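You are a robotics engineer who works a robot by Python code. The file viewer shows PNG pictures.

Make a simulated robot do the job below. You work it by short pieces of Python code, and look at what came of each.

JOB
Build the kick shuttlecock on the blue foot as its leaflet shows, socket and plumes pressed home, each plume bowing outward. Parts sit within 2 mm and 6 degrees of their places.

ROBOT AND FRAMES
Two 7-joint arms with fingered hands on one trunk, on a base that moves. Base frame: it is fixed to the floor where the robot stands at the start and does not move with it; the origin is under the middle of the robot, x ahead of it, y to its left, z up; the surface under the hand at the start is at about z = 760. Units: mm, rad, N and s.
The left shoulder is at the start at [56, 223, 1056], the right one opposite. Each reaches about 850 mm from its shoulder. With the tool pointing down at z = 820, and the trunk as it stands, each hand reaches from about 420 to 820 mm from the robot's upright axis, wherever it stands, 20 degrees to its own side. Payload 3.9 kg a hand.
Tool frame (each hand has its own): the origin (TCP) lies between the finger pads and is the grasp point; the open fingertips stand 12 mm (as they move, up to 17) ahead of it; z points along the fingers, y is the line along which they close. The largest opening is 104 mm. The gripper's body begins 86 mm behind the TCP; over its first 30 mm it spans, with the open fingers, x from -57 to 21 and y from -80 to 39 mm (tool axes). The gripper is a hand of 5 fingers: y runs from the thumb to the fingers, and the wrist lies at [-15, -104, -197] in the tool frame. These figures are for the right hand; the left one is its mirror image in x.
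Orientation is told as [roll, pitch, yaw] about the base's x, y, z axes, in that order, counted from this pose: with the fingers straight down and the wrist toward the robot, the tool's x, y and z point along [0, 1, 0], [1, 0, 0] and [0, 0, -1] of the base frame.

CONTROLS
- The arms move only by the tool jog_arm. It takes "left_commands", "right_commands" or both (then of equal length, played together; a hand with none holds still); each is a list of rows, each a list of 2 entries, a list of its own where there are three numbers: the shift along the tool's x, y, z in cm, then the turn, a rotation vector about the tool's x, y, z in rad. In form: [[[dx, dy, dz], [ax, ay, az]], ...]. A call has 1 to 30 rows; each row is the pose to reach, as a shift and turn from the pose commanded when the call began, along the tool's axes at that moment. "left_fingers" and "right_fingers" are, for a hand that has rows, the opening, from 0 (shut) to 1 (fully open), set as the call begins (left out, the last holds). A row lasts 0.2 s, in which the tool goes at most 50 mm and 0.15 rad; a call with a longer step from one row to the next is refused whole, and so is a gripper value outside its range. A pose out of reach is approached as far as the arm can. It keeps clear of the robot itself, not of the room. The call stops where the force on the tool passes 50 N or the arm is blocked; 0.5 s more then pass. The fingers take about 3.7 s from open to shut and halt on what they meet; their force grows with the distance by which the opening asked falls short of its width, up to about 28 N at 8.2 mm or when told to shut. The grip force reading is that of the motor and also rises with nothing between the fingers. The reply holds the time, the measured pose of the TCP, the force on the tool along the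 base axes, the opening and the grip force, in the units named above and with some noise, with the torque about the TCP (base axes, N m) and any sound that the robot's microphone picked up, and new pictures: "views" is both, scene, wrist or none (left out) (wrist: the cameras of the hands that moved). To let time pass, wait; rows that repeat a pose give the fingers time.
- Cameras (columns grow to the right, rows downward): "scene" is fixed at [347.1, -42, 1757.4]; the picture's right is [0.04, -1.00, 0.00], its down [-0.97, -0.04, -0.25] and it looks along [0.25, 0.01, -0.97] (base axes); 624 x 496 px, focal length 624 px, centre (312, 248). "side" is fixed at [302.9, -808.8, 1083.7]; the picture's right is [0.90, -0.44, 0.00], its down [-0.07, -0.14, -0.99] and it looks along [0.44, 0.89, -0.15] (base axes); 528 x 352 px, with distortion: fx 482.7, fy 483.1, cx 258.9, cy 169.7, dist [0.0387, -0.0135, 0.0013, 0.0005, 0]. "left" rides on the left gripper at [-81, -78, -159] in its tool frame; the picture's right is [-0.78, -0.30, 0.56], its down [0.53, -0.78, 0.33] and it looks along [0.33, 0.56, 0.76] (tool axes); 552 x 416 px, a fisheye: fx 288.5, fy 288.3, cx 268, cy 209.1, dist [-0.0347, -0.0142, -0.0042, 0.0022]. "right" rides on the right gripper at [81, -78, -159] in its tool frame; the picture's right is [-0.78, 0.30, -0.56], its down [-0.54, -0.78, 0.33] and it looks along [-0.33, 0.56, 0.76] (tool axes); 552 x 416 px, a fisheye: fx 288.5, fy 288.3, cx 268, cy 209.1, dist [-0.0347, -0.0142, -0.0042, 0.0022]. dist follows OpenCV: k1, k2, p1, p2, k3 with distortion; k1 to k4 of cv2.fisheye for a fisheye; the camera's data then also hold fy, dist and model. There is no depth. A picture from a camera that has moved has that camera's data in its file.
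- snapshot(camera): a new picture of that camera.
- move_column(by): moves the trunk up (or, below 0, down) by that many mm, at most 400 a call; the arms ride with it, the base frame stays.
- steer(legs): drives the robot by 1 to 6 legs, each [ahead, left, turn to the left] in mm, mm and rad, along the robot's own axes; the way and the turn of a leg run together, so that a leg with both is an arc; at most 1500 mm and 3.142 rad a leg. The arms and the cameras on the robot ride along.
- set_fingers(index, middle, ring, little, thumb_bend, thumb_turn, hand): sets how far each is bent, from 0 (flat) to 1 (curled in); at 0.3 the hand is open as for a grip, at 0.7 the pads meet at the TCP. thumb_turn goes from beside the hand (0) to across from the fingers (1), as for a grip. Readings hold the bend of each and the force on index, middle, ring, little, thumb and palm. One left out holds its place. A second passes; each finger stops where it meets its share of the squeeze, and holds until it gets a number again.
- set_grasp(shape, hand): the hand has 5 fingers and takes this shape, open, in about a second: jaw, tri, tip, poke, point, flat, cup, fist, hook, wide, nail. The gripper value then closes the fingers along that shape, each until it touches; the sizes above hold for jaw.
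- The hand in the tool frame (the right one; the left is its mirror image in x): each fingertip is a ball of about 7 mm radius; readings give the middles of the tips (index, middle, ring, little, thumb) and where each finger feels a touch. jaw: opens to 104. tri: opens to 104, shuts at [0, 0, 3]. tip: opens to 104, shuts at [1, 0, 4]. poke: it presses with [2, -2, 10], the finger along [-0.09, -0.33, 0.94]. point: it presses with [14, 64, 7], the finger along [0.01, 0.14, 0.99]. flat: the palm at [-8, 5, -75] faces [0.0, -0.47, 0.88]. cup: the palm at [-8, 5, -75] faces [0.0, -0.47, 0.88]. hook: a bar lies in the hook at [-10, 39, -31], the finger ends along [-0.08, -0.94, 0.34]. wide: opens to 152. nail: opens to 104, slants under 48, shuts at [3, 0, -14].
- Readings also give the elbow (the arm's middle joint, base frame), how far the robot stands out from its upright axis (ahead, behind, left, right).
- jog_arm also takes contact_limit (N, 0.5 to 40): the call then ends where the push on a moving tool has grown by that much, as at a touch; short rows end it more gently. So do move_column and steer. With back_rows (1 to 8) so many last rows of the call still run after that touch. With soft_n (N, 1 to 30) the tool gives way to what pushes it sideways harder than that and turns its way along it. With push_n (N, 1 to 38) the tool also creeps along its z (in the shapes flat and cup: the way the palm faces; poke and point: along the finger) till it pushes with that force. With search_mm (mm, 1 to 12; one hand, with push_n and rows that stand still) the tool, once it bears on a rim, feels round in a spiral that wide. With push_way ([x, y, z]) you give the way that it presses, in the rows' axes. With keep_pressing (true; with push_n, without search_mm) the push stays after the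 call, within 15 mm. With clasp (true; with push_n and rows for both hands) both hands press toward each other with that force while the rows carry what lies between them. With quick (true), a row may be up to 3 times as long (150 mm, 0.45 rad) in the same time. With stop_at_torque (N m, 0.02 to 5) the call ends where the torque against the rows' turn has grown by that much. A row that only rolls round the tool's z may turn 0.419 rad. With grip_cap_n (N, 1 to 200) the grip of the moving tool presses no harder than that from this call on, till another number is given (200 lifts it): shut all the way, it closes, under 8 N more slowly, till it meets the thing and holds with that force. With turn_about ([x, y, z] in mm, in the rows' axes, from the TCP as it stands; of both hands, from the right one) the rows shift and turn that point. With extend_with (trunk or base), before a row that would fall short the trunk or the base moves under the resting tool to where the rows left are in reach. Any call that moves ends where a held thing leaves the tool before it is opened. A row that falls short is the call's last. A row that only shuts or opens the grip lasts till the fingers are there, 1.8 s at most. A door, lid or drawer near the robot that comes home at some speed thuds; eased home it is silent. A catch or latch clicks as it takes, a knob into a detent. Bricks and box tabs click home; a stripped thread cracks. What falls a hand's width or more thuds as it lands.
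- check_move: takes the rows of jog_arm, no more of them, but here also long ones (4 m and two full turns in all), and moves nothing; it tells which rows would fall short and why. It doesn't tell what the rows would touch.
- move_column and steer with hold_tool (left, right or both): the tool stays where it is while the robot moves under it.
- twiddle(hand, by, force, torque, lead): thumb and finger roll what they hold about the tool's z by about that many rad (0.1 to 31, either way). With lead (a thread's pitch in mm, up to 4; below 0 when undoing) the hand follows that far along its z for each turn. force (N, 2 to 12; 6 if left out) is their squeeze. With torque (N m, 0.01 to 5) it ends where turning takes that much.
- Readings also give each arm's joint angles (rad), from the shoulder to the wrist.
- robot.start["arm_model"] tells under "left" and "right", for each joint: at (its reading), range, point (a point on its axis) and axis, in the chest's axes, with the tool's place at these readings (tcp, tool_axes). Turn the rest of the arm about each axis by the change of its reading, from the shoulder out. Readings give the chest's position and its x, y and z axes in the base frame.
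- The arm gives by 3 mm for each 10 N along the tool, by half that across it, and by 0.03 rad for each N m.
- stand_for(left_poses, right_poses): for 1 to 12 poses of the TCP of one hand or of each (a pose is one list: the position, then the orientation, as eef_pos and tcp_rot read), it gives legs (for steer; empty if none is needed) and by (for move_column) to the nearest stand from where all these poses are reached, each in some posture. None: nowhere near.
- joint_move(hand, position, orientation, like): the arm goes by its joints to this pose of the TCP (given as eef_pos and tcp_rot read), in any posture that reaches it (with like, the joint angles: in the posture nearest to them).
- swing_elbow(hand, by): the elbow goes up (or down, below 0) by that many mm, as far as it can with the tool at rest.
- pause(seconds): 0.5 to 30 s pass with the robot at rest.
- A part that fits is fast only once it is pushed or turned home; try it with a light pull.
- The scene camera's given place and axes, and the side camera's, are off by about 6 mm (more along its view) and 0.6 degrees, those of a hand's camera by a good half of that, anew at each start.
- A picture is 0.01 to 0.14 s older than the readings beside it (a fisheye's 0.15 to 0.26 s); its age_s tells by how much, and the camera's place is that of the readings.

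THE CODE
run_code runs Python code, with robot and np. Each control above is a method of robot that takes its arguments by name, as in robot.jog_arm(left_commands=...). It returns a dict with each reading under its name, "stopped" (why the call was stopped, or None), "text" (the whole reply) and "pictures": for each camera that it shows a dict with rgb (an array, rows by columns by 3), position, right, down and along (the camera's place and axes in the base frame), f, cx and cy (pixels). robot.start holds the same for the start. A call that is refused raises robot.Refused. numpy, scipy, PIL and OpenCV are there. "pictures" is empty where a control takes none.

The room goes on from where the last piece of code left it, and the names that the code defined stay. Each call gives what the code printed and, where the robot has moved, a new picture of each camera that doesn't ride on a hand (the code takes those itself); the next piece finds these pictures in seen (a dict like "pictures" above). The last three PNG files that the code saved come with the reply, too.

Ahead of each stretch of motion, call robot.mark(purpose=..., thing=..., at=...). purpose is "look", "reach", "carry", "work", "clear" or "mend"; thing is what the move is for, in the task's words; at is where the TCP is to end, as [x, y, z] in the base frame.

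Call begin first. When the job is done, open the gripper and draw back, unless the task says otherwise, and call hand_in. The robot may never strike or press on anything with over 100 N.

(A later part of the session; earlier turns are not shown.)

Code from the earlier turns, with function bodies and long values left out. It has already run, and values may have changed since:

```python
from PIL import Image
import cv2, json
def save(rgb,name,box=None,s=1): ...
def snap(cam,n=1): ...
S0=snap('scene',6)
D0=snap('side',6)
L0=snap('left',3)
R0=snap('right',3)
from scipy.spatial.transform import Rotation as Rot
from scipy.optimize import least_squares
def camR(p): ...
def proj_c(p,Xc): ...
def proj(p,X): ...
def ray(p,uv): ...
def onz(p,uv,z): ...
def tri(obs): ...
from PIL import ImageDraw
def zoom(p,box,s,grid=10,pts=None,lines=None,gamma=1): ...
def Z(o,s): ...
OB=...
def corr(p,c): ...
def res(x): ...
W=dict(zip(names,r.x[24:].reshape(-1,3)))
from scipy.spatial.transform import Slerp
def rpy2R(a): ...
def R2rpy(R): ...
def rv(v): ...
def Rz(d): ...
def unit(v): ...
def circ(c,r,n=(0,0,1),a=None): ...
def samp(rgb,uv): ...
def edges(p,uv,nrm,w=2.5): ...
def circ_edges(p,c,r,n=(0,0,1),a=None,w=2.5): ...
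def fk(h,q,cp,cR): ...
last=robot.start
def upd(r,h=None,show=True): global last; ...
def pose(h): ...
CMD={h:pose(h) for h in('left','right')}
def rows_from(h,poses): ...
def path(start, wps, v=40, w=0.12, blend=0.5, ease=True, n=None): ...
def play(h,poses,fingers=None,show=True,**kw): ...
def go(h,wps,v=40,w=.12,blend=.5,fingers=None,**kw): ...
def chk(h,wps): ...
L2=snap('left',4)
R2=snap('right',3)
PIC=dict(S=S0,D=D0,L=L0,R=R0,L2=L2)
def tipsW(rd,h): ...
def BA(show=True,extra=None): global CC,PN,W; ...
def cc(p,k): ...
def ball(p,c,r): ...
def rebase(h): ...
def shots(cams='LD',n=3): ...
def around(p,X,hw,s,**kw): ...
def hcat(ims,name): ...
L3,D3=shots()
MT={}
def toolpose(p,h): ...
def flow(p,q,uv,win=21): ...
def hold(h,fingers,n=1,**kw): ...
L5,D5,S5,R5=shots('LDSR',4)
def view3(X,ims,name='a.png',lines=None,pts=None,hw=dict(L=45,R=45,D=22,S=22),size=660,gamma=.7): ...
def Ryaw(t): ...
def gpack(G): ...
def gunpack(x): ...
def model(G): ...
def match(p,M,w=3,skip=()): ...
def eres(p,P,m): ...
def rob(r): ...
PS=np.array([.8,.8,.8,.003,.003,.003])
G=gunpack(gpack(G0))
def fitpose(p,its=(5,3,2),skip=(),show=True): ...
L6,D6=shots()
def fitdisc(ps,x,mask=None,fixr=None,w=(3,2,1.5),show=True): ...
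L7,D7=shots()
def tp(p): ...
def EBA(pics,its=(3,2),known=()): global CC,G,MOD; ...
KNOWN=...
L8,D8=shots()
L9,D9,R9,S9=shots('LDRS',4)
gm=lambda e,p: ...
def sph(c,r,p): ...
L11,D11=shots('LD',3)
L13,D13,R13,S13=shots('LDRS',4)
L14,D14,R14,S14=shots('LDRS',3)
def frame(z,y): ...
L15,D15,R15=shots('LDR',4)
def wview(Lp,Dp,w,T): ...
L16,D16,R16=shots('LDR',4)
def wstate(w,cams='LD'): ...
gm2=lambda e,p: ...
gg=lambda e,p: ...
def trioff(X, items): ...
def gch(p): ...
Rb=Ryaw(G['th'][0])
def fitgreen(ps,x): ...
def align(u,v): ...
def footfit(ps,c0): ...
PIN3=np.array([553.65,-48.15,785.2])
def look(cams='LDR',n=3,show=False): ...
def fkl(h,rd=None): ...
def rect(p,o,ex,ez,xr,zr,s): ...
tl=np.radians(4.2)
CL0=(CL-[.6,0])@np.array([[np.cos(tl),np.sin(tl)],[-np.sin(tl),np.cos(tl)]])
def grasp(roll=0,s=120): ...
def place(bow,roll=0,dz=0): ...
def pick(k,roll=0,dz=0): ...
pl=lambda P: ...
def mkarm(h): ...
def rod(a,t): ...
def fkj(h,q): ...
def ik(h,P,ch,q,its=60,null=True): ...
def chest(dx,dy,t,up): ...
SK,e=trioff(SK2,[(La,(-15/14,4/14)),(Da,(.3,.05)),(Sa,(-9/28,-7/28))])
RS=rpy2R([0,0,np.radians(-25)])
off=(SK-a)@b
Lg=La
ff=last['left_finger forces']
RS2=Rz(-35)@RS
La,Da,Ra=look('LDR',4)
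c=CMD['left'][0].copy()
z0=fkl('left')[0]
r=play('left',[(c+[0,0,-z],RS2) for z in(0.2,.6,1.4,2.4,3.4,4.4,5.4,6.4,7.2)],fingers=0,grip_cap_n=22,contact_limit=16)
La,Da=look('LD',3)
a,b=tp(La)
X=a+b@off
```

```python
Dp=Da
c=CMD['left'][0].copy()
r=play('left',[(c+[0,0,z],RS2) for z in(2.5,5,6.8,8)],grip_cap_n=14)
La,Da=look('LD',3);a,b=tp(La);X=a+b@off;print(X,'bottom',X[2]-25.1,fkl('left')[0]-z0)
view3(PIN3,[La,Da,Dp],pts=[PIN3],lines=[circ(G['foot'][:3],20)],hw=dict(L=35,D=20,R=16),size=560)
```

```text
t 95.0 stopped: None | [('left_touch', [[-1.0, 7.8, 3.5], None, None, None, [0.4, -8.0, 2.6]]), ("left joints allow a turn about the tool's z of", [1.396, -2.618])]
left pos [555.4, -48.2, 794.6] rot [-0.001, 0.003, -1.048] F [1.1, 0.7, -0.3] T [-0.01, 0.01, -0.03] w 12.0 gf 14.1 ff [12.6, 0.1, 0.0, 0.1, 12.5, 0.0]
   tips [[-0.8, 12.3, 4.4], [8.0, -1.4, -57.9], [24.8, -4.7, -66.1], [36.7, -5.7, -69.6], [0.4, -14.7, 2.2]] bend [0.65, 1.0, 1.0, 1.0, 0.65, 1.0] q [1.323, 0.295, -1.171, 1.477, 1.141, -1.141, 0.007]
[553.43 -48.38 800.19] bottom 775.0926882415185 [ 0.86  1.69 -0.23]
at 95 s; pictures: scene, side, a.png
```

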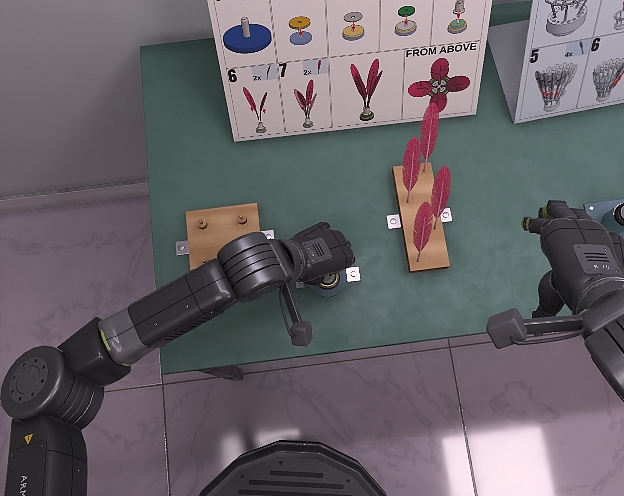

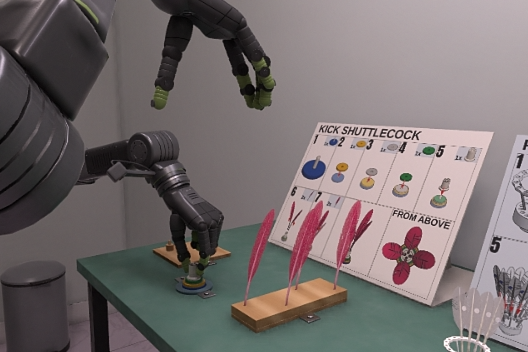

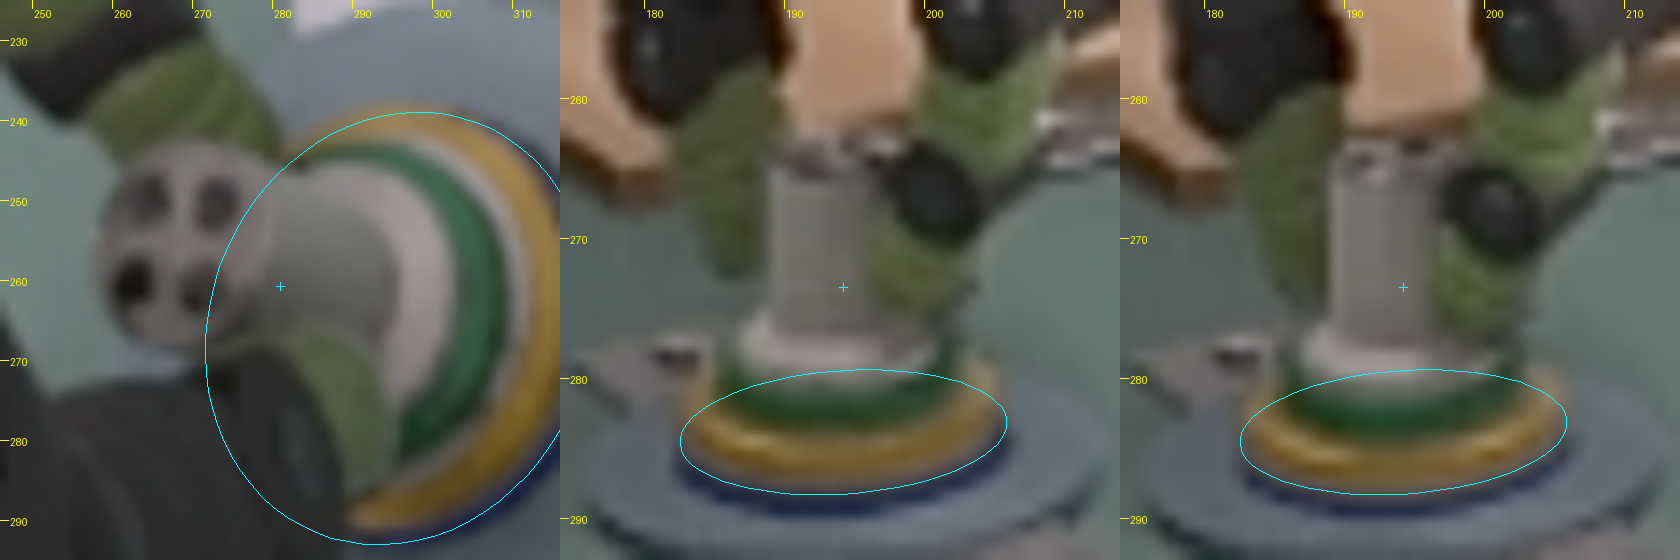

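```python
print('yellow rim, socket shift px',flow(Dp,Da,np.array([[194,286.],[190,278.],[194,294.]]),7)-np.array([[194,286.],[190,278.],[194,294.]]))
def caps(a,b,r1,r2,n=5): return [(*(np.array(a)*(1-t)+np.array(b)*t),r1*(1-t)+r2*t) for t in np.linspace(0,1,n)]
HS=np.array(caps((1,7,4),(2,18,-9),7,7)+caps((2,18,-9),(4,25,-34),7,8)+caps((4,25,-34),(12,15,-78),8,12)+caps((0,-8,3),(0,-20,-17),8.5,10)+caps((0,-20,-17),(0,-33,-52),10,12)+caps((0,-33,-52),(0,-40,-95),12,20)
 +sum([caps((x,-4,-52-d),(x,5,-37-d),7.5,7.5,3)+caps((x,5,-37-d),(x,32,-36-d),7.5,8,4)+caps((x,32,-36-d),(x,18,-80),8,12,4) for x,d in((-9,0),(-26,7),(-42,16))],[])
 +sum([caps((x,12,-85),(x*.6-6,-45,-125),15,24) for x in(8,-18,-42)],[])+caps((-15,-50,-129),(-15,-137,-241),32,50)+caps((81,-78,-159),(10,-100,-185),24,14))
def hand(h,P):
    S=HS[:,:3]*([1,1,1] if h=='right' else [-1,1,1]);return P[0]+S@P[1].T,HS[:,3]
ST=np.r_[PIN3[:2],801.]
ch=chest(150,0,0,0)
RH=[hand('right',place(bw,0,dz)) for bw in(47,137,227,317,0,90,180,270) for dz in(0,40)];RP=np.concatenate([x[0] for x in RH]);RR=np.concatenate([x[1] for x in RH])
from scipy.optimize import minimize
from scipy.spatial.distance import cdist
qL=np.array(last['left_joint angles'])
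def obs(x,show=False):
    R=rpy2R(x[3:6]);cpos=x[:3]*100;p=cpos-R@MT['left'][0];S,r=hand('left',(p,R))
    v=cpos-ST;d=np.linalg.norm(v);el=np.degrees(np.arcsin(v[2]/d));az=np.degrees(np.arctan2(v[1],v[0]))%360
    uv=proj_c(L0,(ST-cpos)@(MT['left'][1]@R.T).T)[0]
    tab=(S[:,2]-r).min()-790;rh=(cdist(S,RP)-r[:,None]-RR).min();ax=(np.linalg.norm(S[:,:2]-ST[:2],axis=1)-r).min()
    q,e,m,ps=ik('left',(p,R),ch,qL,its=25)
    H=lambda v:max(v,0)**2
    cost=(d/60)**2+((el-38)/10)**2+((az-150)/6)**2+H(15-tab)/10+H(35-rh)/20+H(75-ax)/20+H(uv[0]-465)/100+H(340-uv[0])/100+H(70-uv[1])/100+H(uv[1]-330)/100+e**2+H(.3-m)*200+Rot.from_matrix(R.T@RS2).magnitude()**2*1.5
    if show:print('tcp',p,x[3:6],'d',d,'el',el,'az',az,'uv',uv,'clear',tab,rh,ax,'q',q,m,'elbow',ps[3],'wrist',ps[5]);return p,R
    return cost
for y0 in(0,.5):
    r=minimize(obs,np.r_[4.5,.15,9.3,0,-.4,y0],method='Nelder-Mead',options=dict(maxfev=500,initial_simplex=np.r_[4.5,.15,9.3,0,-.4,y0]+np.r_[np.zeros((1,6)),np.eye(6)*.2]));print(r.fun);OBS=obs(r.x,True)
```

```text
yellow rim, socket shift px [[ 0.63 -0.8 ]
 [-0.59 -0.73]
 [-0.19 -0.  ]]
6.137487239665733
tcp [655.94  25.15 821.4 ] [-0.07 -0.86 -0.25] d 119.74565711414279 el 33.82218480629165 az 149.86830527297963 uv [465.73 260.74] clear 14.875030247636005 34.44207571571925 74.47212597079773 q [ 0.49  0.49 -0.91  2.17 -0.59 -0.89  1.1 ] 0.3478772623680162 elbow [313.77 361.15 780.83] wrist [453.21 106.92 868.96]
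6.135533757471935
tcp [656.24  24.64 821.28] [-0.07 -0.86 -0.25] d 119.8109065002577 el 33.91875652658155 az 149.60372396509732 uv [465.61 261.37] clear 14.754586817038899 34.46785267127394 74.41383331030278 q [ 0.49  0.49 -0.91  2.16 -0.58 -0.88  1.1 ] 0.34938077041194715 elbow [313.56 361.04 780.7 ] wrist [453.91 107.34 868.91]
at 95 s; pictures: none, as the robot has not moved
```

```python
az,el,d=np.radians(150),np.radians(38),130
cpos=ST+d*np.array([np.cos(az)*np.cos(el),np.sin(az)*np.cos(el),np.sin(el)])
OBS=obs(np.r_[cpos/100,-.07,-.78,-.22],True)
pre=(OBS[0]-[150,0,0],OBS[1])
c=CMD['left'][0].copy()
r=chk('left',[(c+[0,0,30],RS2),pre])
if 'every row' in r['text']:
    r=play('left',[(c-[0,0,z],RS2) for z in(1,1.8)])
    c=CMD['left'][0].copy()
    robot.mark(purpose='clear',thing='socket',at=pre[0].tolist())
    r=hold('left',.27,2,show=False)
    r=go('left',[(c+[0,0,28],RS2),(c+[-12,30,36],Slerp([0,1],Rot.from_matrix([RS2,pre[1]]))(.2).as_matrix()),pre],v=[12,20,20],w=.11)
    print(last['left_elbow'],last['stands out'])
```

```text
tcp [647.95  33.26 819.85] [-0.07 -0.78 -0.22] d 130.00000000000009 el 38.00000000000006 az 150.0 uv [467.16 257.53] clear 13.592478800080471 30.62401268303764 77.3697210127788 q [ 0.56  0.53 -0.97  2.22 -0.49 -1.04  1.1 ] 0.2966925778552789 elbow [331.48 372.41 794.48] wrist [447.46 107.64 885.54]
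every row is in reach
left fingertips at the last pose, as now bent (base frame): [[510.0, 30.0, 826.0], [461.0, 55.0, 859.0], [459.0, 73.0, 863.0], [458.0, 86.0, 864.0], [491.0, 36.0, 809.0]]
t 95.4 stopped: None | [('left_touch', [[-0.6, 8.4, 3.6], None, None, None, [-0.6, -8.0, 2.9]]), ("left joints allow a turn about the tool's z of", [1.396, -2.618])]
left pos [554.5, -48.6, 794.1] rot [-0.001, 0.003, -1.048] F [0.0, 0.3, 0.8] T [0.05, -0.01, 0.03] w 12.2 gf 14.5 ff [12.6, 0.1, 0.1, 0.0, 13.1, 0.0]
   tips [[-0.8, 12.3, 4.4], [8.0, -1.4, -57.9], [24.8, -4.7, -66.1], [36.7, -5.7, -69.6], [0.4, -14.7, 2.2]] bend [0.65, 1.0, 1.0, 1.0, 0.65, 1.0] q [1.321, 0.293, -1.171, 1.475, 1.14, -1.14, 0.007]
t 100.7 stopped: None | [("left joints allow a turn about the tool's z of", [1.92, -1.222])]
left pos [497.7, 34.4, 821.0] rot [-0.074, -0.781, -0.216] F [-0.3, 0.6, -0.1] T [-0.02, 0.0, 0.01] w 27.1 gf 0.0 ff [0.1, 0.0, 0.0, 0.0, 0.1, 0.1]
   tips [[-0.1, 20.8, 4.6], [8.1, -3.7, -48.1], [25.2, -7.5, -54.5], [36.0, -7.7, -61.8], [0.7, -21.7, 3.2]] bend [0.58, 0.93, 0.95, 0.96, 0.59, 1.0] q [0.569, 0.527, -0.974, 2.22, -0.485, -1.042, 1.105]
[181.2, 373.3, 792.5] [580.0, 422.0, 448.0, 544.0]
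at 101 s; pictures: scene, side
```

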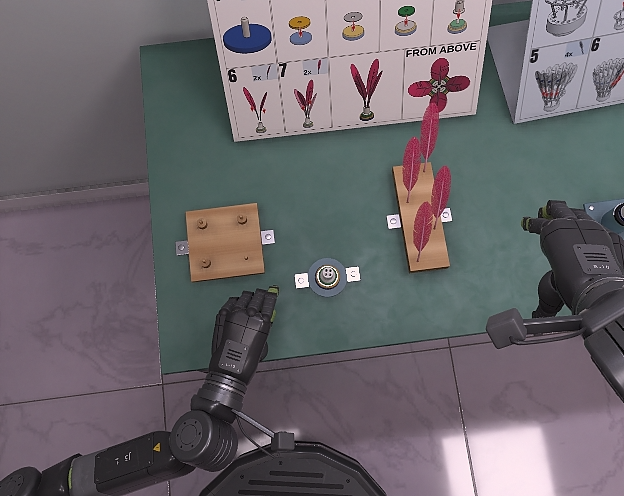

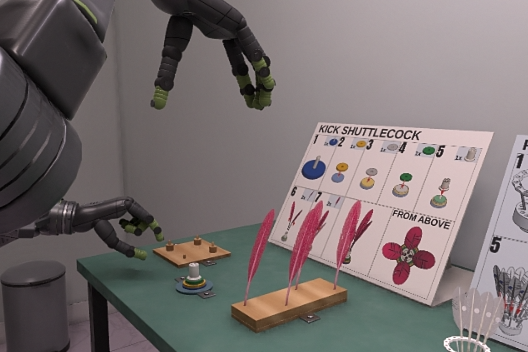

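```python
La,Da,Ra,Sa=look('LDRS',3,True)
print('table corner',onz(S0['fit'],(162,374),760),onz(D0['fit'],(77,260),760))
print('leg foot',[onz(S0['fit'],uv,0) for uv in((228,381),(244,380),(242,367))])
ims=[]
for z in(300,):
    for p in(S0,L0,R0,La):
        im=rect(p['fit'],np.array([0,0,z]),np.array([0,-1.,0]),np.array([1.,0,0]),(-400,400),(0,600),1);ims.append(im)
def plain(p,z):
    xs=np.arange(-400,400.);zs=np.arange(600,0,-1.);X=np.array([0,0,z])+xs[None,:,None]*np.array([0,-1.,0])+zs[:,None,None]*np.array([1.,0,0])
    uv=proj(p,X.reshape(-1,3)).reshape(len(zs),len(xs),2);im=Image.fromarray(cv2.remap(p['rgb'],np.float32(uv[...,0]-.5),np.float32(uv[...,1]-.5),cv2.INTER_CUBIC));d=ImageDraw.Draw(im)
    for k in range(0,800,100):d.line([(k,0),(k,600)],fill=(0,120,120));d.line([(0,k),(800,k)],fill=(0,120,120));d.text((k+2,2),str(400-k));d.text((2,k+12),str(600-k))
    return im
hcat([plain(S0['fit'],300),plain(L0['fit'],300)],'a.png');hcat([plain(R0['fit'],300),plain(La['fit'],300)],'b.png')
zoom(La['fit'],(0,0,552,416),2,50).save('c.png')
```

```text
fit L 167 med px 0.19 [-0.96  0.45  0.42] [-0.05  0.19 -0.06]
fit R 197 med px 0.1 [ 0.15 -0.16 -0.32] [ 0.08  0.03 -0.05]
table corner [387.81 206.19 760.  ] [388.98 200.93 760.  ]
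leg foot [array([407.83, 209.57,   0.  ]), array([412.44, 165.58,   0.  ]), array([447.45, 173.63,   0.  ])]
at 101 s; pictures: a.png, b.png, c.png
```

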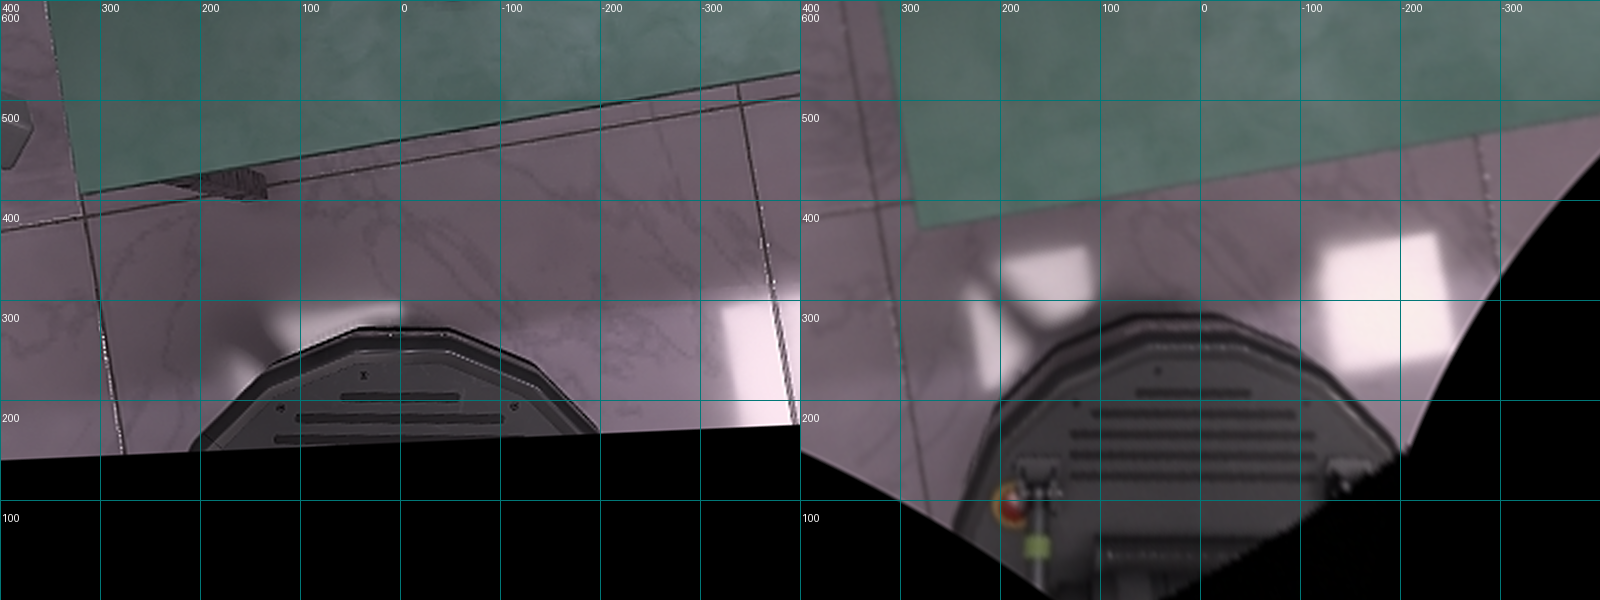

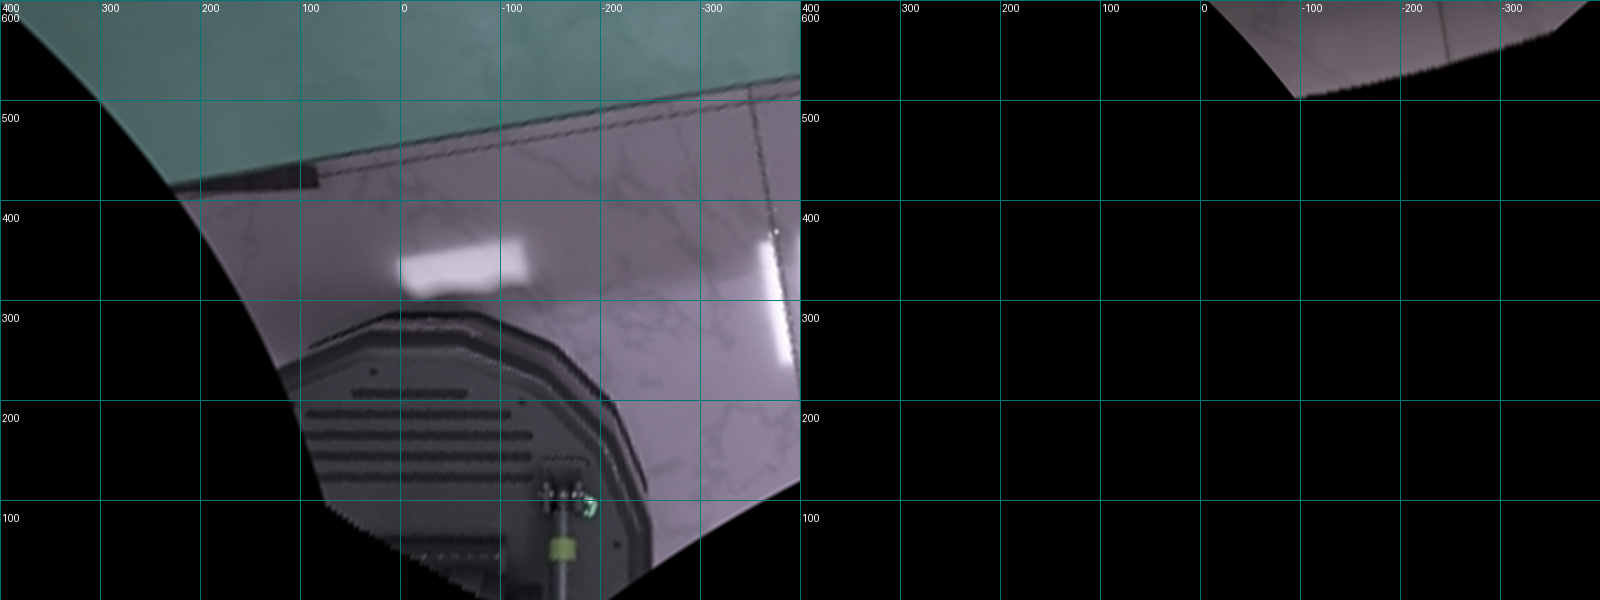

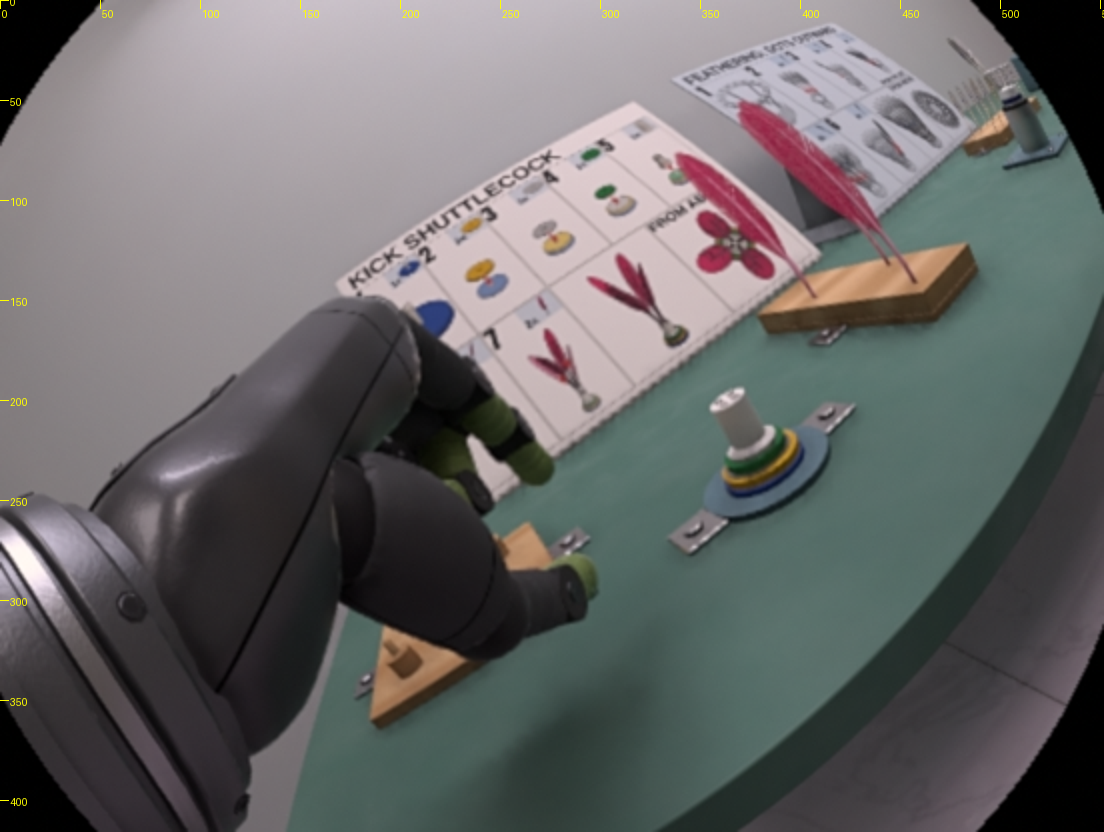

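```python
Lfar=La;Rfar=Ra
robot.mark(purpose='reach',thing='plumes',at=pick(1)[0].tolist())
r=upd(robot.steer(legs=[[138,-8,0]]));print(last['robot x, y, heading'],last['chest position'])
rebase('left');rebase('right')
PS0=PS.copy()
La,Da,Ra,Sa=shots('LDRS',4)
for p in(La,Da,Ra,Sa):fitpose(p,its=(9,6,3,2),skip=('foot',))
print(tp(La)[0],tp(Ra)[0])
hcat([zoom(p['fit'],(0,0,552,416),1.7,50,pts=p['m'][1]) for p in(La,Ra)],'a.png')
view3(ST,[La,Da,Sa],'b.png',lines=[circ(ST,8.5)],hw=dict(L=35,D=16,S=14),size=560)
```

```text
t 102.7 stopped: None | []
left pos [632.9, 26.7, 820.4] rot [-0.072, -0.782, -0.218] F [-0.4, -0.4, -0.4] T [0.01, 0.03, -0.02] w 27.1 gf 0.1 ff [0.1, 0.1, 0.0, 0.1, 0.0, 0.0]
   tips [[-0.1, 20.8, 4.6], [8.1, -3.7, -48.1], [25.2, -7.5, -54.5], [36.0, -7.7, -61.8], [0.7, -21.7, 3.2]] bend [0.58, 0.93, 0.95, 0.96, 0.59, 1.0] q [0.569, 0.527, -0.976, 2.22, -0.485, -1.042, 1.103]
right pos [639.5, -281.5, 1082.0] rot [0.001, 0.004, 0.0] F [-0.2, -0.1, 0.3] T [-0.03, 0.0, 0.03] w 103.6 gf 0.0 ff [0.1, 0.1, 0.0, 0.0, 0.1, 0.0]
   tips [[6.6, 58.2, 3.6], [-11.5, 59.0, 4.2], [-27.0, 58.8, 0.0], [-42.9, 57.7, -19.6], [-0.8, -58.7, 1.7]] bend [0.3, 0.3, 0.3, 0.3, 0.3, 0.97] q [1.682, 0.859, -0.717, 1.84, -1.934, 1.943, -2.421]
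[133.9, -7.0, -0.001] [152.9, -9.0, 1064.2]
fit L 158 med px 0.16 [1.67 0.39 1.26] [-0.3   0.18 -0.16]
fit R 137 med px 0.1 [-1.27 -1.4   1.01] [-0.12 -0.01  0.08]
[635.1  25.8 819.8] [ 640.31 -282.22 1081.32]
at 103 s; pictures: scene, side, a.png, b.png
```

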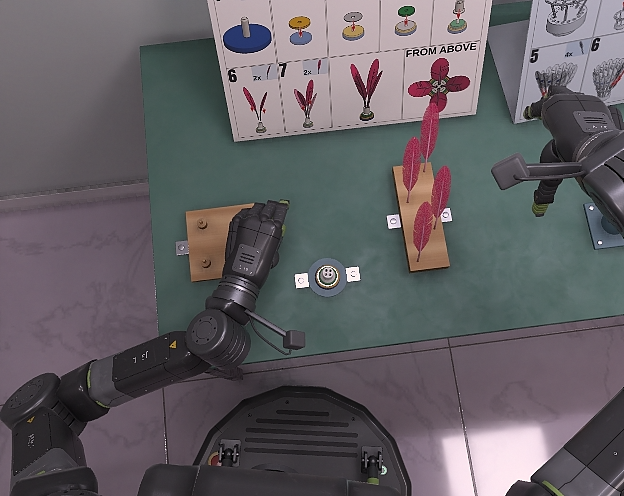

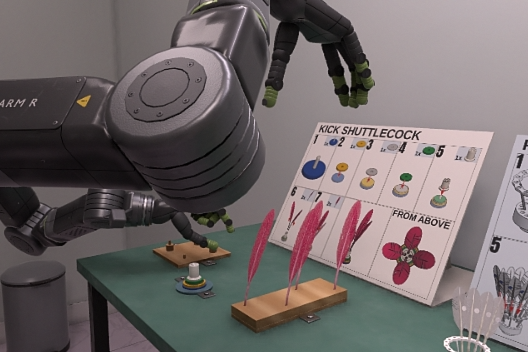

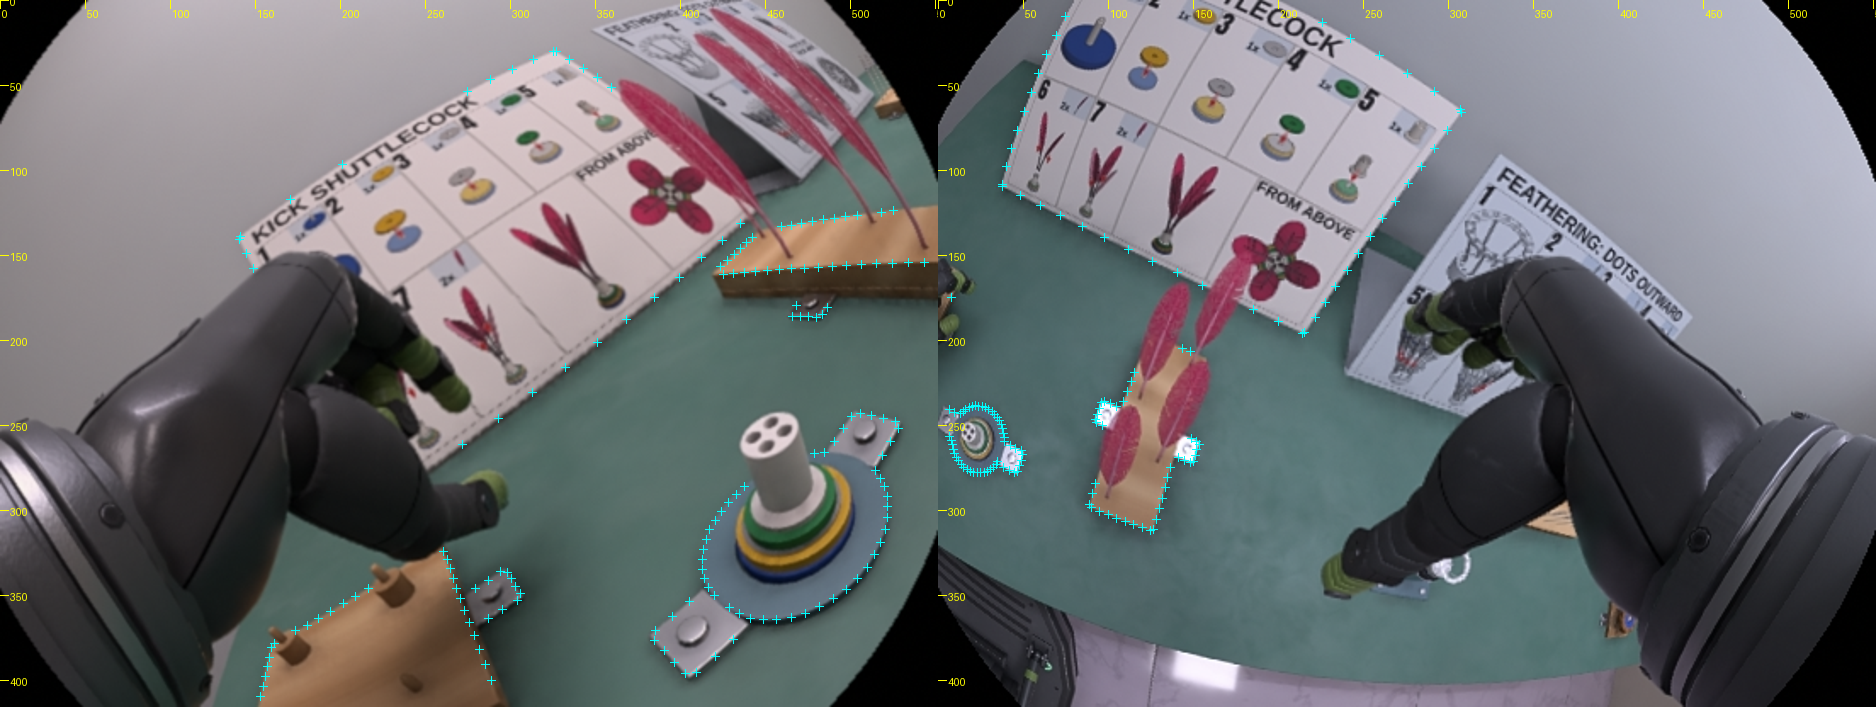

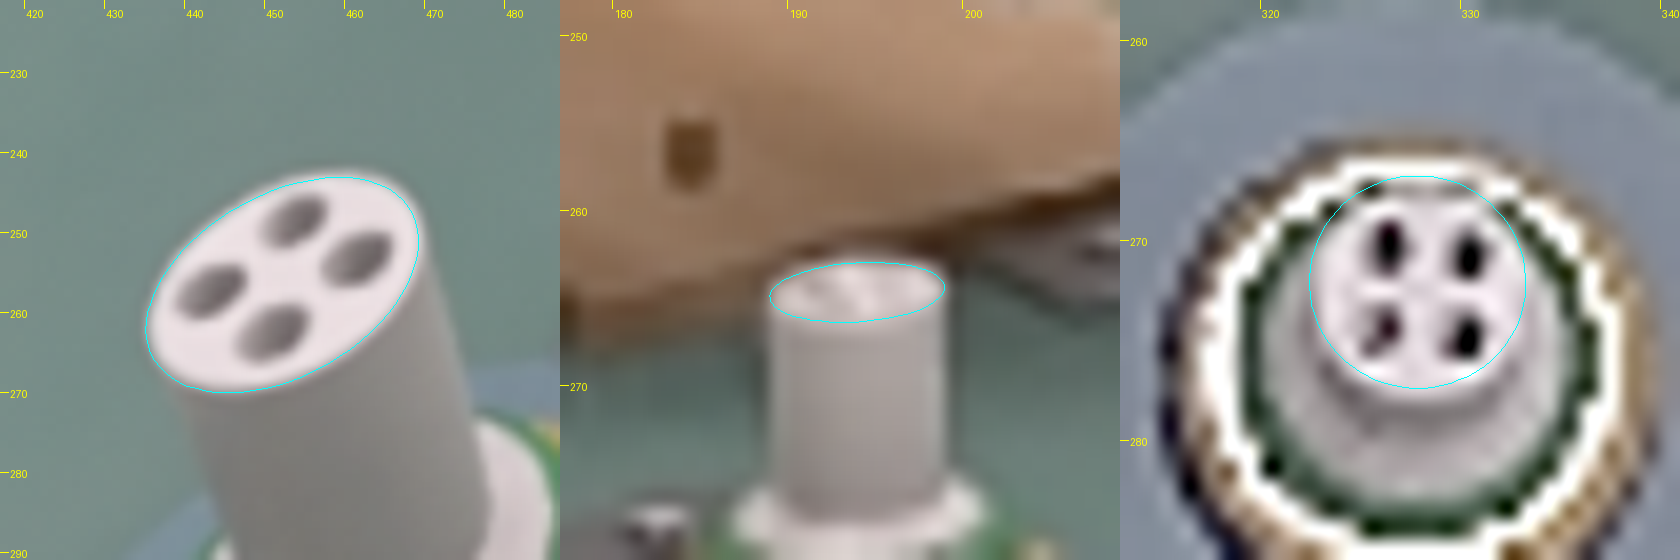

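```python
Lobs=La
def holes(p,c0,phi0,show=True):
    x=np.r_[c0[:2],np.radians(phi0),4.6,2.05];z=c0[2]
    cs=lambda x:[np.r_[x[:2]+x[3]*np.array([np.cos(x[2]+k*np.pi/2),np.sin(x[2]+k*np.pi/2)]),z] for k in range(4)]
    for w in(2,1.2):
        E=[circ_edges(p,c,x[4],a=np.linspace(0,6.28,20,endpoint=False),w=w) for c in cs(x)]
        f=lambda x:np.concatenate([rob(((proj(p,circ(c,x[4],a=e['a']))-e['e'])*e['n']).sum(1)[(e['g']>6)&(e['co'].sum(1)>e['ci'].sum(1))]/.25) for c,e in zip(cs(x),E)])
        r=least_squares(f,x);x=r.x
    if show:print('holes',x[:2],np.degrees(x[2]),x[3:],len(r.fun),r.fun.std())
    return np.r_[x[:2],z],np.degrees(x[2])
X,e=trioff(ST,[(La,(.2,-.85)),(Da,(0,.1)),(Sa,(.35,.5))]);print(X,e)
ST,PHI=holes(La['fit'],X,47)
print(onz(La['fit'],(417+488/8,221+530/8),778.5))
VW=np.interp(CL0[:,1],[0,33,48,70,100,123,143],[1.6,1.6,9,13,13.5,10,1])
zz=np.linspace(-13,142.6,40);PM=np.concatenate([np.c_[np.interp(zz,CL0[:,1],CL0[:,0]),s*np.interp(zz,CL0[:,1],VW),zz] for s in(-1,-.5,0,.5,1)])
Rst=Rb@rv([0,tl,0]);stand_pl=lambda k:W['h%d'%k]+(PM+[.6,0,0])@Rst.T
def clear(P,pts):
    S,r=hand('right',P);return (cdist(S,pts)-r[:,None]).min()
for k in(1,2,3,4):print(k,{j:round(clear(pick(k),stand_pl(j)),1) for j in(1,2,3,4) if j!=k})
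Rs=[R0,R2,R5,R9,R13,R15,Rfar,Ra]
ms=[((p['position']-p['rd']['right_eef_pos'])@rpy2R(p['rd']['right_tcp_rot']),camR(p)@rpy2R(p['rd']['right_tcp_rot'])) for p in Rs];print(np.array([m[0] for m in ms]))
Ls=[L0,L2,L3,L5,L6,L7,L8,L11,L14,L15,L16,Lg,Lfar,La]
ml=[((p['position']-p['rd']['left_eef_pos'])@rpy2R(p['rd']['left_tcp_rot']),camR(p)@rpy2R(p['rd']['left_tcp_rot'])) for p in Ls]
mp=np.mean([m[0] for m in ml],0);mR=Rot.from_matrix([m[1] for m in ml]).mean().as_matrix();print(mp,mR*1000)
Mx=np.diag([-1,1,1.]);MT['right']=(Mx@mp,Mx@mR@Mx);print(tp(Ra)[0],R2rpy(tp(Ra)[1])*1000)
```

```text
[553.47 -48.38 801.35] [ 0.17  0.05 -0.06 -0.24 -0.2  -0.43]
holes [553.42 -48.29] 42.72701863765458 [4.56 2.17] 80 0.4195580629696231
[548.14 -54.1  778.5 ]
1 {2: np.float64(6.7), 3: np.float64(49.4), 4: np.float64(93.9)}
2 {1: np.float64(36.3), 3: np.float64(23.7), 4: np.float64(49.4)}
3 {1: np.float64(70.7), 2: np.float64(36.8), 4: np.float64(6.8)}
4 {1: np.float64(125.3), 2: np.float64(70.8), 3: np.float64(36.5)}
[[  80.74  -78.23 -157.57]
 [  79.76  -76.18 -156.14]
 [  79.76  -76.18 -156.14]
 [  79.76  -76.18 -156.14]
 [  79.44  -76.18 -156.2 ]
 [  79.66  -76.18 -156.14]
 [  80.76  -78.7  -158.73]
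 [  78.96  -78.33 -157.91]]
[ -81.05  -78.88 -158.73] [[-776.26 -295.86  556.67]
 [ 534.37 -777.3   332.04]
 [ 334.46  555.22  761.49]]
[ 641.49 -282.15 1080.23] [1.17 2.98 0.22]
at 103 s; pictures: none, as the robot has not moved
```

```python
def back(P,d): return P[0]-d*P[1][:,2],P[1]
Pk=pick(2)
CMD['right']=((tp(Ra)[0]+pose('right')[0])/2,pose('right')[1])
r=chk('right',[back(Pk,70),back(Pk,36),Pk,pick(2,0,50),place(-47.3,0,25),place(-47.3)])
if 'every row' in r['text']:
    robot.mark(purpose='reach',thing='first plume',at=Pk[0].tolist())
    upd(robot.set_grasp(shape='tip',hand='right'),'right',False)
    r=go('right',[back(Pk,75),back(Pk,36)],v=[16,10],w=.07,fingers=.18)
    La,Da,Ra,Sa=look('LDRS',4,True);a,b=tp(Ra);print(a,CMD['right'][0],Rot.from_matrix(b@Pk[1].T).as_rotvec()*1000)
    T=a+np.array(last['right_fingertips'])[[0,4]]@b.T
    def bview(X,ps,T,name='a.png',hw=dict(L=45,R=45,D=30,S=30),size=560,lines=()):
        hcat([around(p['fit'],X,hw[p['k']],size/2/hw[p['k']],gamma=.65,lines=[ball(p['fit'],T[0],6.7),ball(p['fit'],T[1],8.1)]+[proj(p['fit'],l) for l in lines]) for p in ps],name)
    bview(T.mean(0),[Ra,Da,Sa],T,lines=[stand_pl(2)[80:120]])
    zoom(Ra['fit'],(0,0,552,416),2,50,pts=Ra['m'][1]).save('b.png')
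```

```text
every row is in reach
right fingertips at the last pose, as now bent (base frame): [[619.0, -112.0, 900.0], [607.0, -124.0, 899.0], [595.0, -136.0, 902.0], [588.0, -151.0, 920.0], [542.0, -37.0, 946.0]]
t 108.2 stopped: None | [("right joints allow a turn about the tool's z of", [1.745, -0.349])]
right pos [696.9, -209.5, 932.5] rot [-0.005, 0.474, 0.166] F [0.5, -0.4, 0.0] T [-0.01, -0.01, 0.03] w 17.0 gf 0.0 ff [0.0, 0.1, 0.0, 0.0, 0.0, 0.0]
   tips [[0.0, 16.5, 3.9], [-8.9, -3.8, -46.5], [-25.1, -7.0, -56.2], [-36.9, -7.3, -62.2], [-0.3, -17.7, 2.7]] bend [0.62, 0.93, 0.95, 0.96, 0.63, 1.0] q [1.737, 0.618, -1.257, 1.374, -1.73, 1.738, -2.585]
fit L 159 med px 0.19 [ 1.28  0.31 -0.24] [-0.22  0.16 -0.15]
fit R 157 med px 0.11 [-0.23 -1.37  1.15] [-0.14 -0.13  0.1 ]
[ 698.07 -208.72  929.64] [ 698.61 -208.81  930.27] [-2.37 -0.95 -2.59]
at 108 s; pictures: scene, side, a.png, b.png
```

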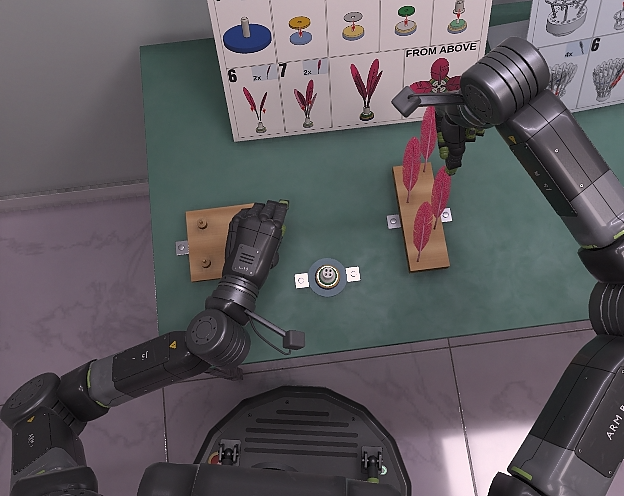

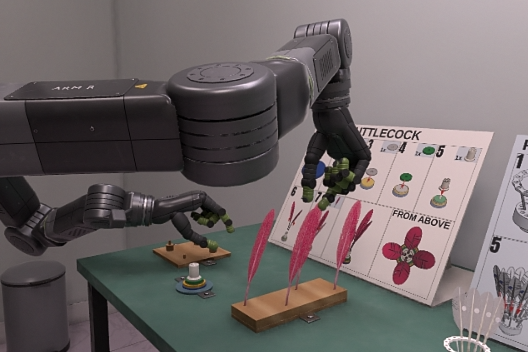

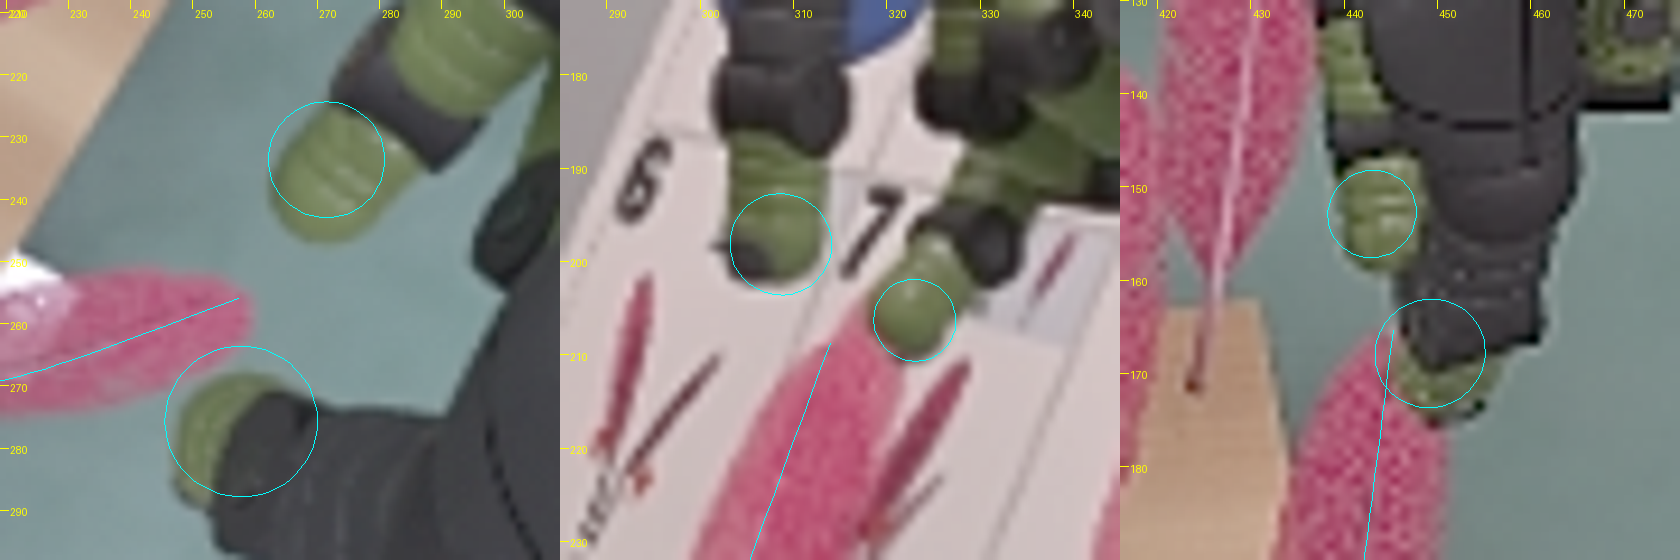

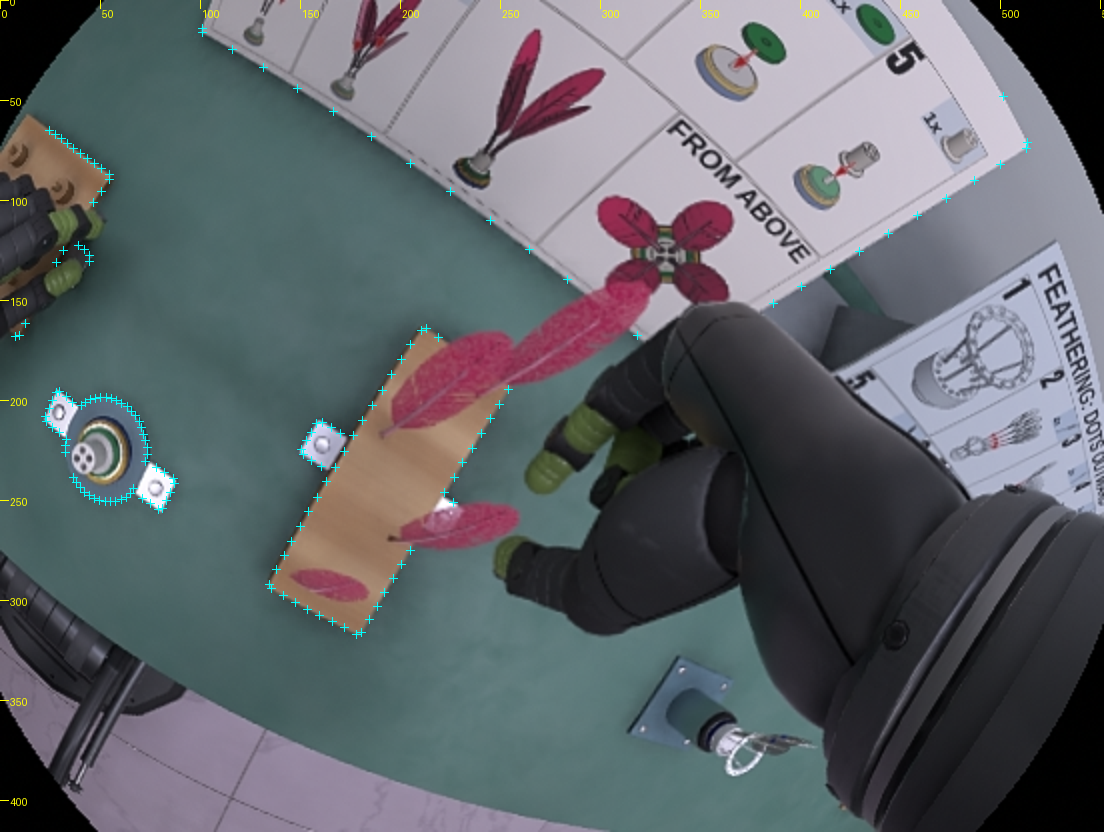

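```python
tt=np.array([[0.3,16.2,3.7],[0,-17.7,2.9]]);tr=np.array(last['right_fingertips'])[[0,4]]
KR=[]
for p,pp,oi,ot,s in((Ra,Ra,(.2,4.1),(.8,4.5),.6),(Da,D0,(0,-.7),(-.4,-.9),.35),(Sa,S0,(.9,1.4),(1.4,1.5),.35)):
    u=proj(p['fit'],T);KR+=[(pp,Ra,tt[0],u[0]+oi,s),(pp,Ra,tt[1],u[1]+ot,s*1.3)]
for p in(Ra,La,Lfar):p['skip']=('foot',)
Rc1=Ra;Lc1=La
PICS=[S0,D0,L0,R0,L2,L3,L5,L7,Lfar,Lc1,Rc1]
EBA(PICS,known=KNOWN+KR)
for n in OB: W[n],e=tri([(PIC[c]['fit'],np.array(uv)) for c,uv in OB[n].items()])
Rb=Ryaw(G['th'][0]);Rst=Rb@rv([0,tl,0])
for k in '1234':print(W['h'+k],(W['t'+k]-W['h'+k])@Rb)
fitpose(Da);fitpose(Sa)
a,b=tp(Ra);T=a+tt@b.T;print(a,CMD['right'][0],back(pick(2),36)[0],(W['t2']-a)@b)
bview(T.mean(0),[Ra,Da,Sa],T,lines=[stand_pl(2)[80:120]])
bview(T.mean(0)-[0,0,30],[La],T,'b.png',lines=[stand_pl(2)[80:120]],hw=dict(L=60),size=840)
```

```text
cost 1323.510851187916 2425 [266, 223, 240, 237, 242, 194, 177, 167, 160, 163, 156]
cost 1177.5168547370206 2441 [268, 226, 250, 240, 241, 194, 174, 165, 167, 159, 157]
known [ 1.89  0.05 -0.11  0.61 -1.42 -2.78  1.49 -1.51  0.85 -0.64  0.41  0.32  0.35  1.2   2.7   2.22 -2.05 -0.98  1.05 -0.33  0.49 -0.16 -0.84 -0.33 -1.28 -0.23
 -0.25  0.82  0.91 -1.24 -0.59 -0.76]
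S [-0.58 -2.42 -0.57] [-0.09 -0.65 -0.34]
D [ 1.13 -2.45 -4.42] [0.19 0.02 0.45]
L [-0.85  1.94  8.26] [-0.17 -0.19  0.14]
R [-1.51  2.35 -0.96] [-0.13 -0.26 -0.03]
 n 2 L [ 0.72  0.58 -0.25] [-0.02  0.01 -0.04]
 n 3 R [ 0.43  1.05 -0.83] [-0.1   0.01 -0.09]
 n 4 L [ 0.74 -0.74  2.18] [ 0.01 -0.13 -0.03]
 n 5 L [ 0.11 -0.17 -0.72] [-0.02 -0.02 -0.08]
 n 6 L [-1.28  0.83  0.06] [-0.02 -0.04  0.05]
 n 7 L [-1.61  0.93 -2.13] [-0.01 -0.04  0.12]
 n 8 L [-0.64  0.18  0.42] [-0.06  0.08  0.01]
 n 9 L [ 1.16  0.43 -0.24] [-0.21  0.09 -0.09]
 n 10 R [-0.31  0.06 -0.08] [-0.19 -0.06  0.03]
{'th': array([0.17]), 'board': array([605.08, 123.51, 767.48,  59.89,  59.82]), 'stand': array([ 660.45, -196.3 ,  778.72,   90.11,   32.1 ]), 'nest': array([553.52, -47.58, 764.08,  31.95]), 'foot': array([553.57, -47.53, 766.91,  19.66]), 'tab': array([762.33,  11.55,  81.63,  52.41,  53.61]), 'lf': array([ 783.43,  121.71,  764.28,  852.09, -293.15,  764.44, 1000.87, -268.39, 1024.71,  932.41,  146.25, 1024.29])} [9.85]
[ 583.31 -191.33  778.73] [ 55.04  -0.27 138.68]
[ 638.6  -218.35  778.64] [ 55.08  -0.18 138.55]
[ 682.17 -174.17  778.78] [ 54.76   0.22 139.  ]
[ 737.54 -201.39  778.66] [ 54.47   0.36 139.01]
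[ 696.76 -209.53  930.98] [ 698.61 -208.81  930.27] [ 699.05 -207.85  930.46] [ 1.12  2.97 13.97]
at 108 s; pictures: a.png, b.png
```

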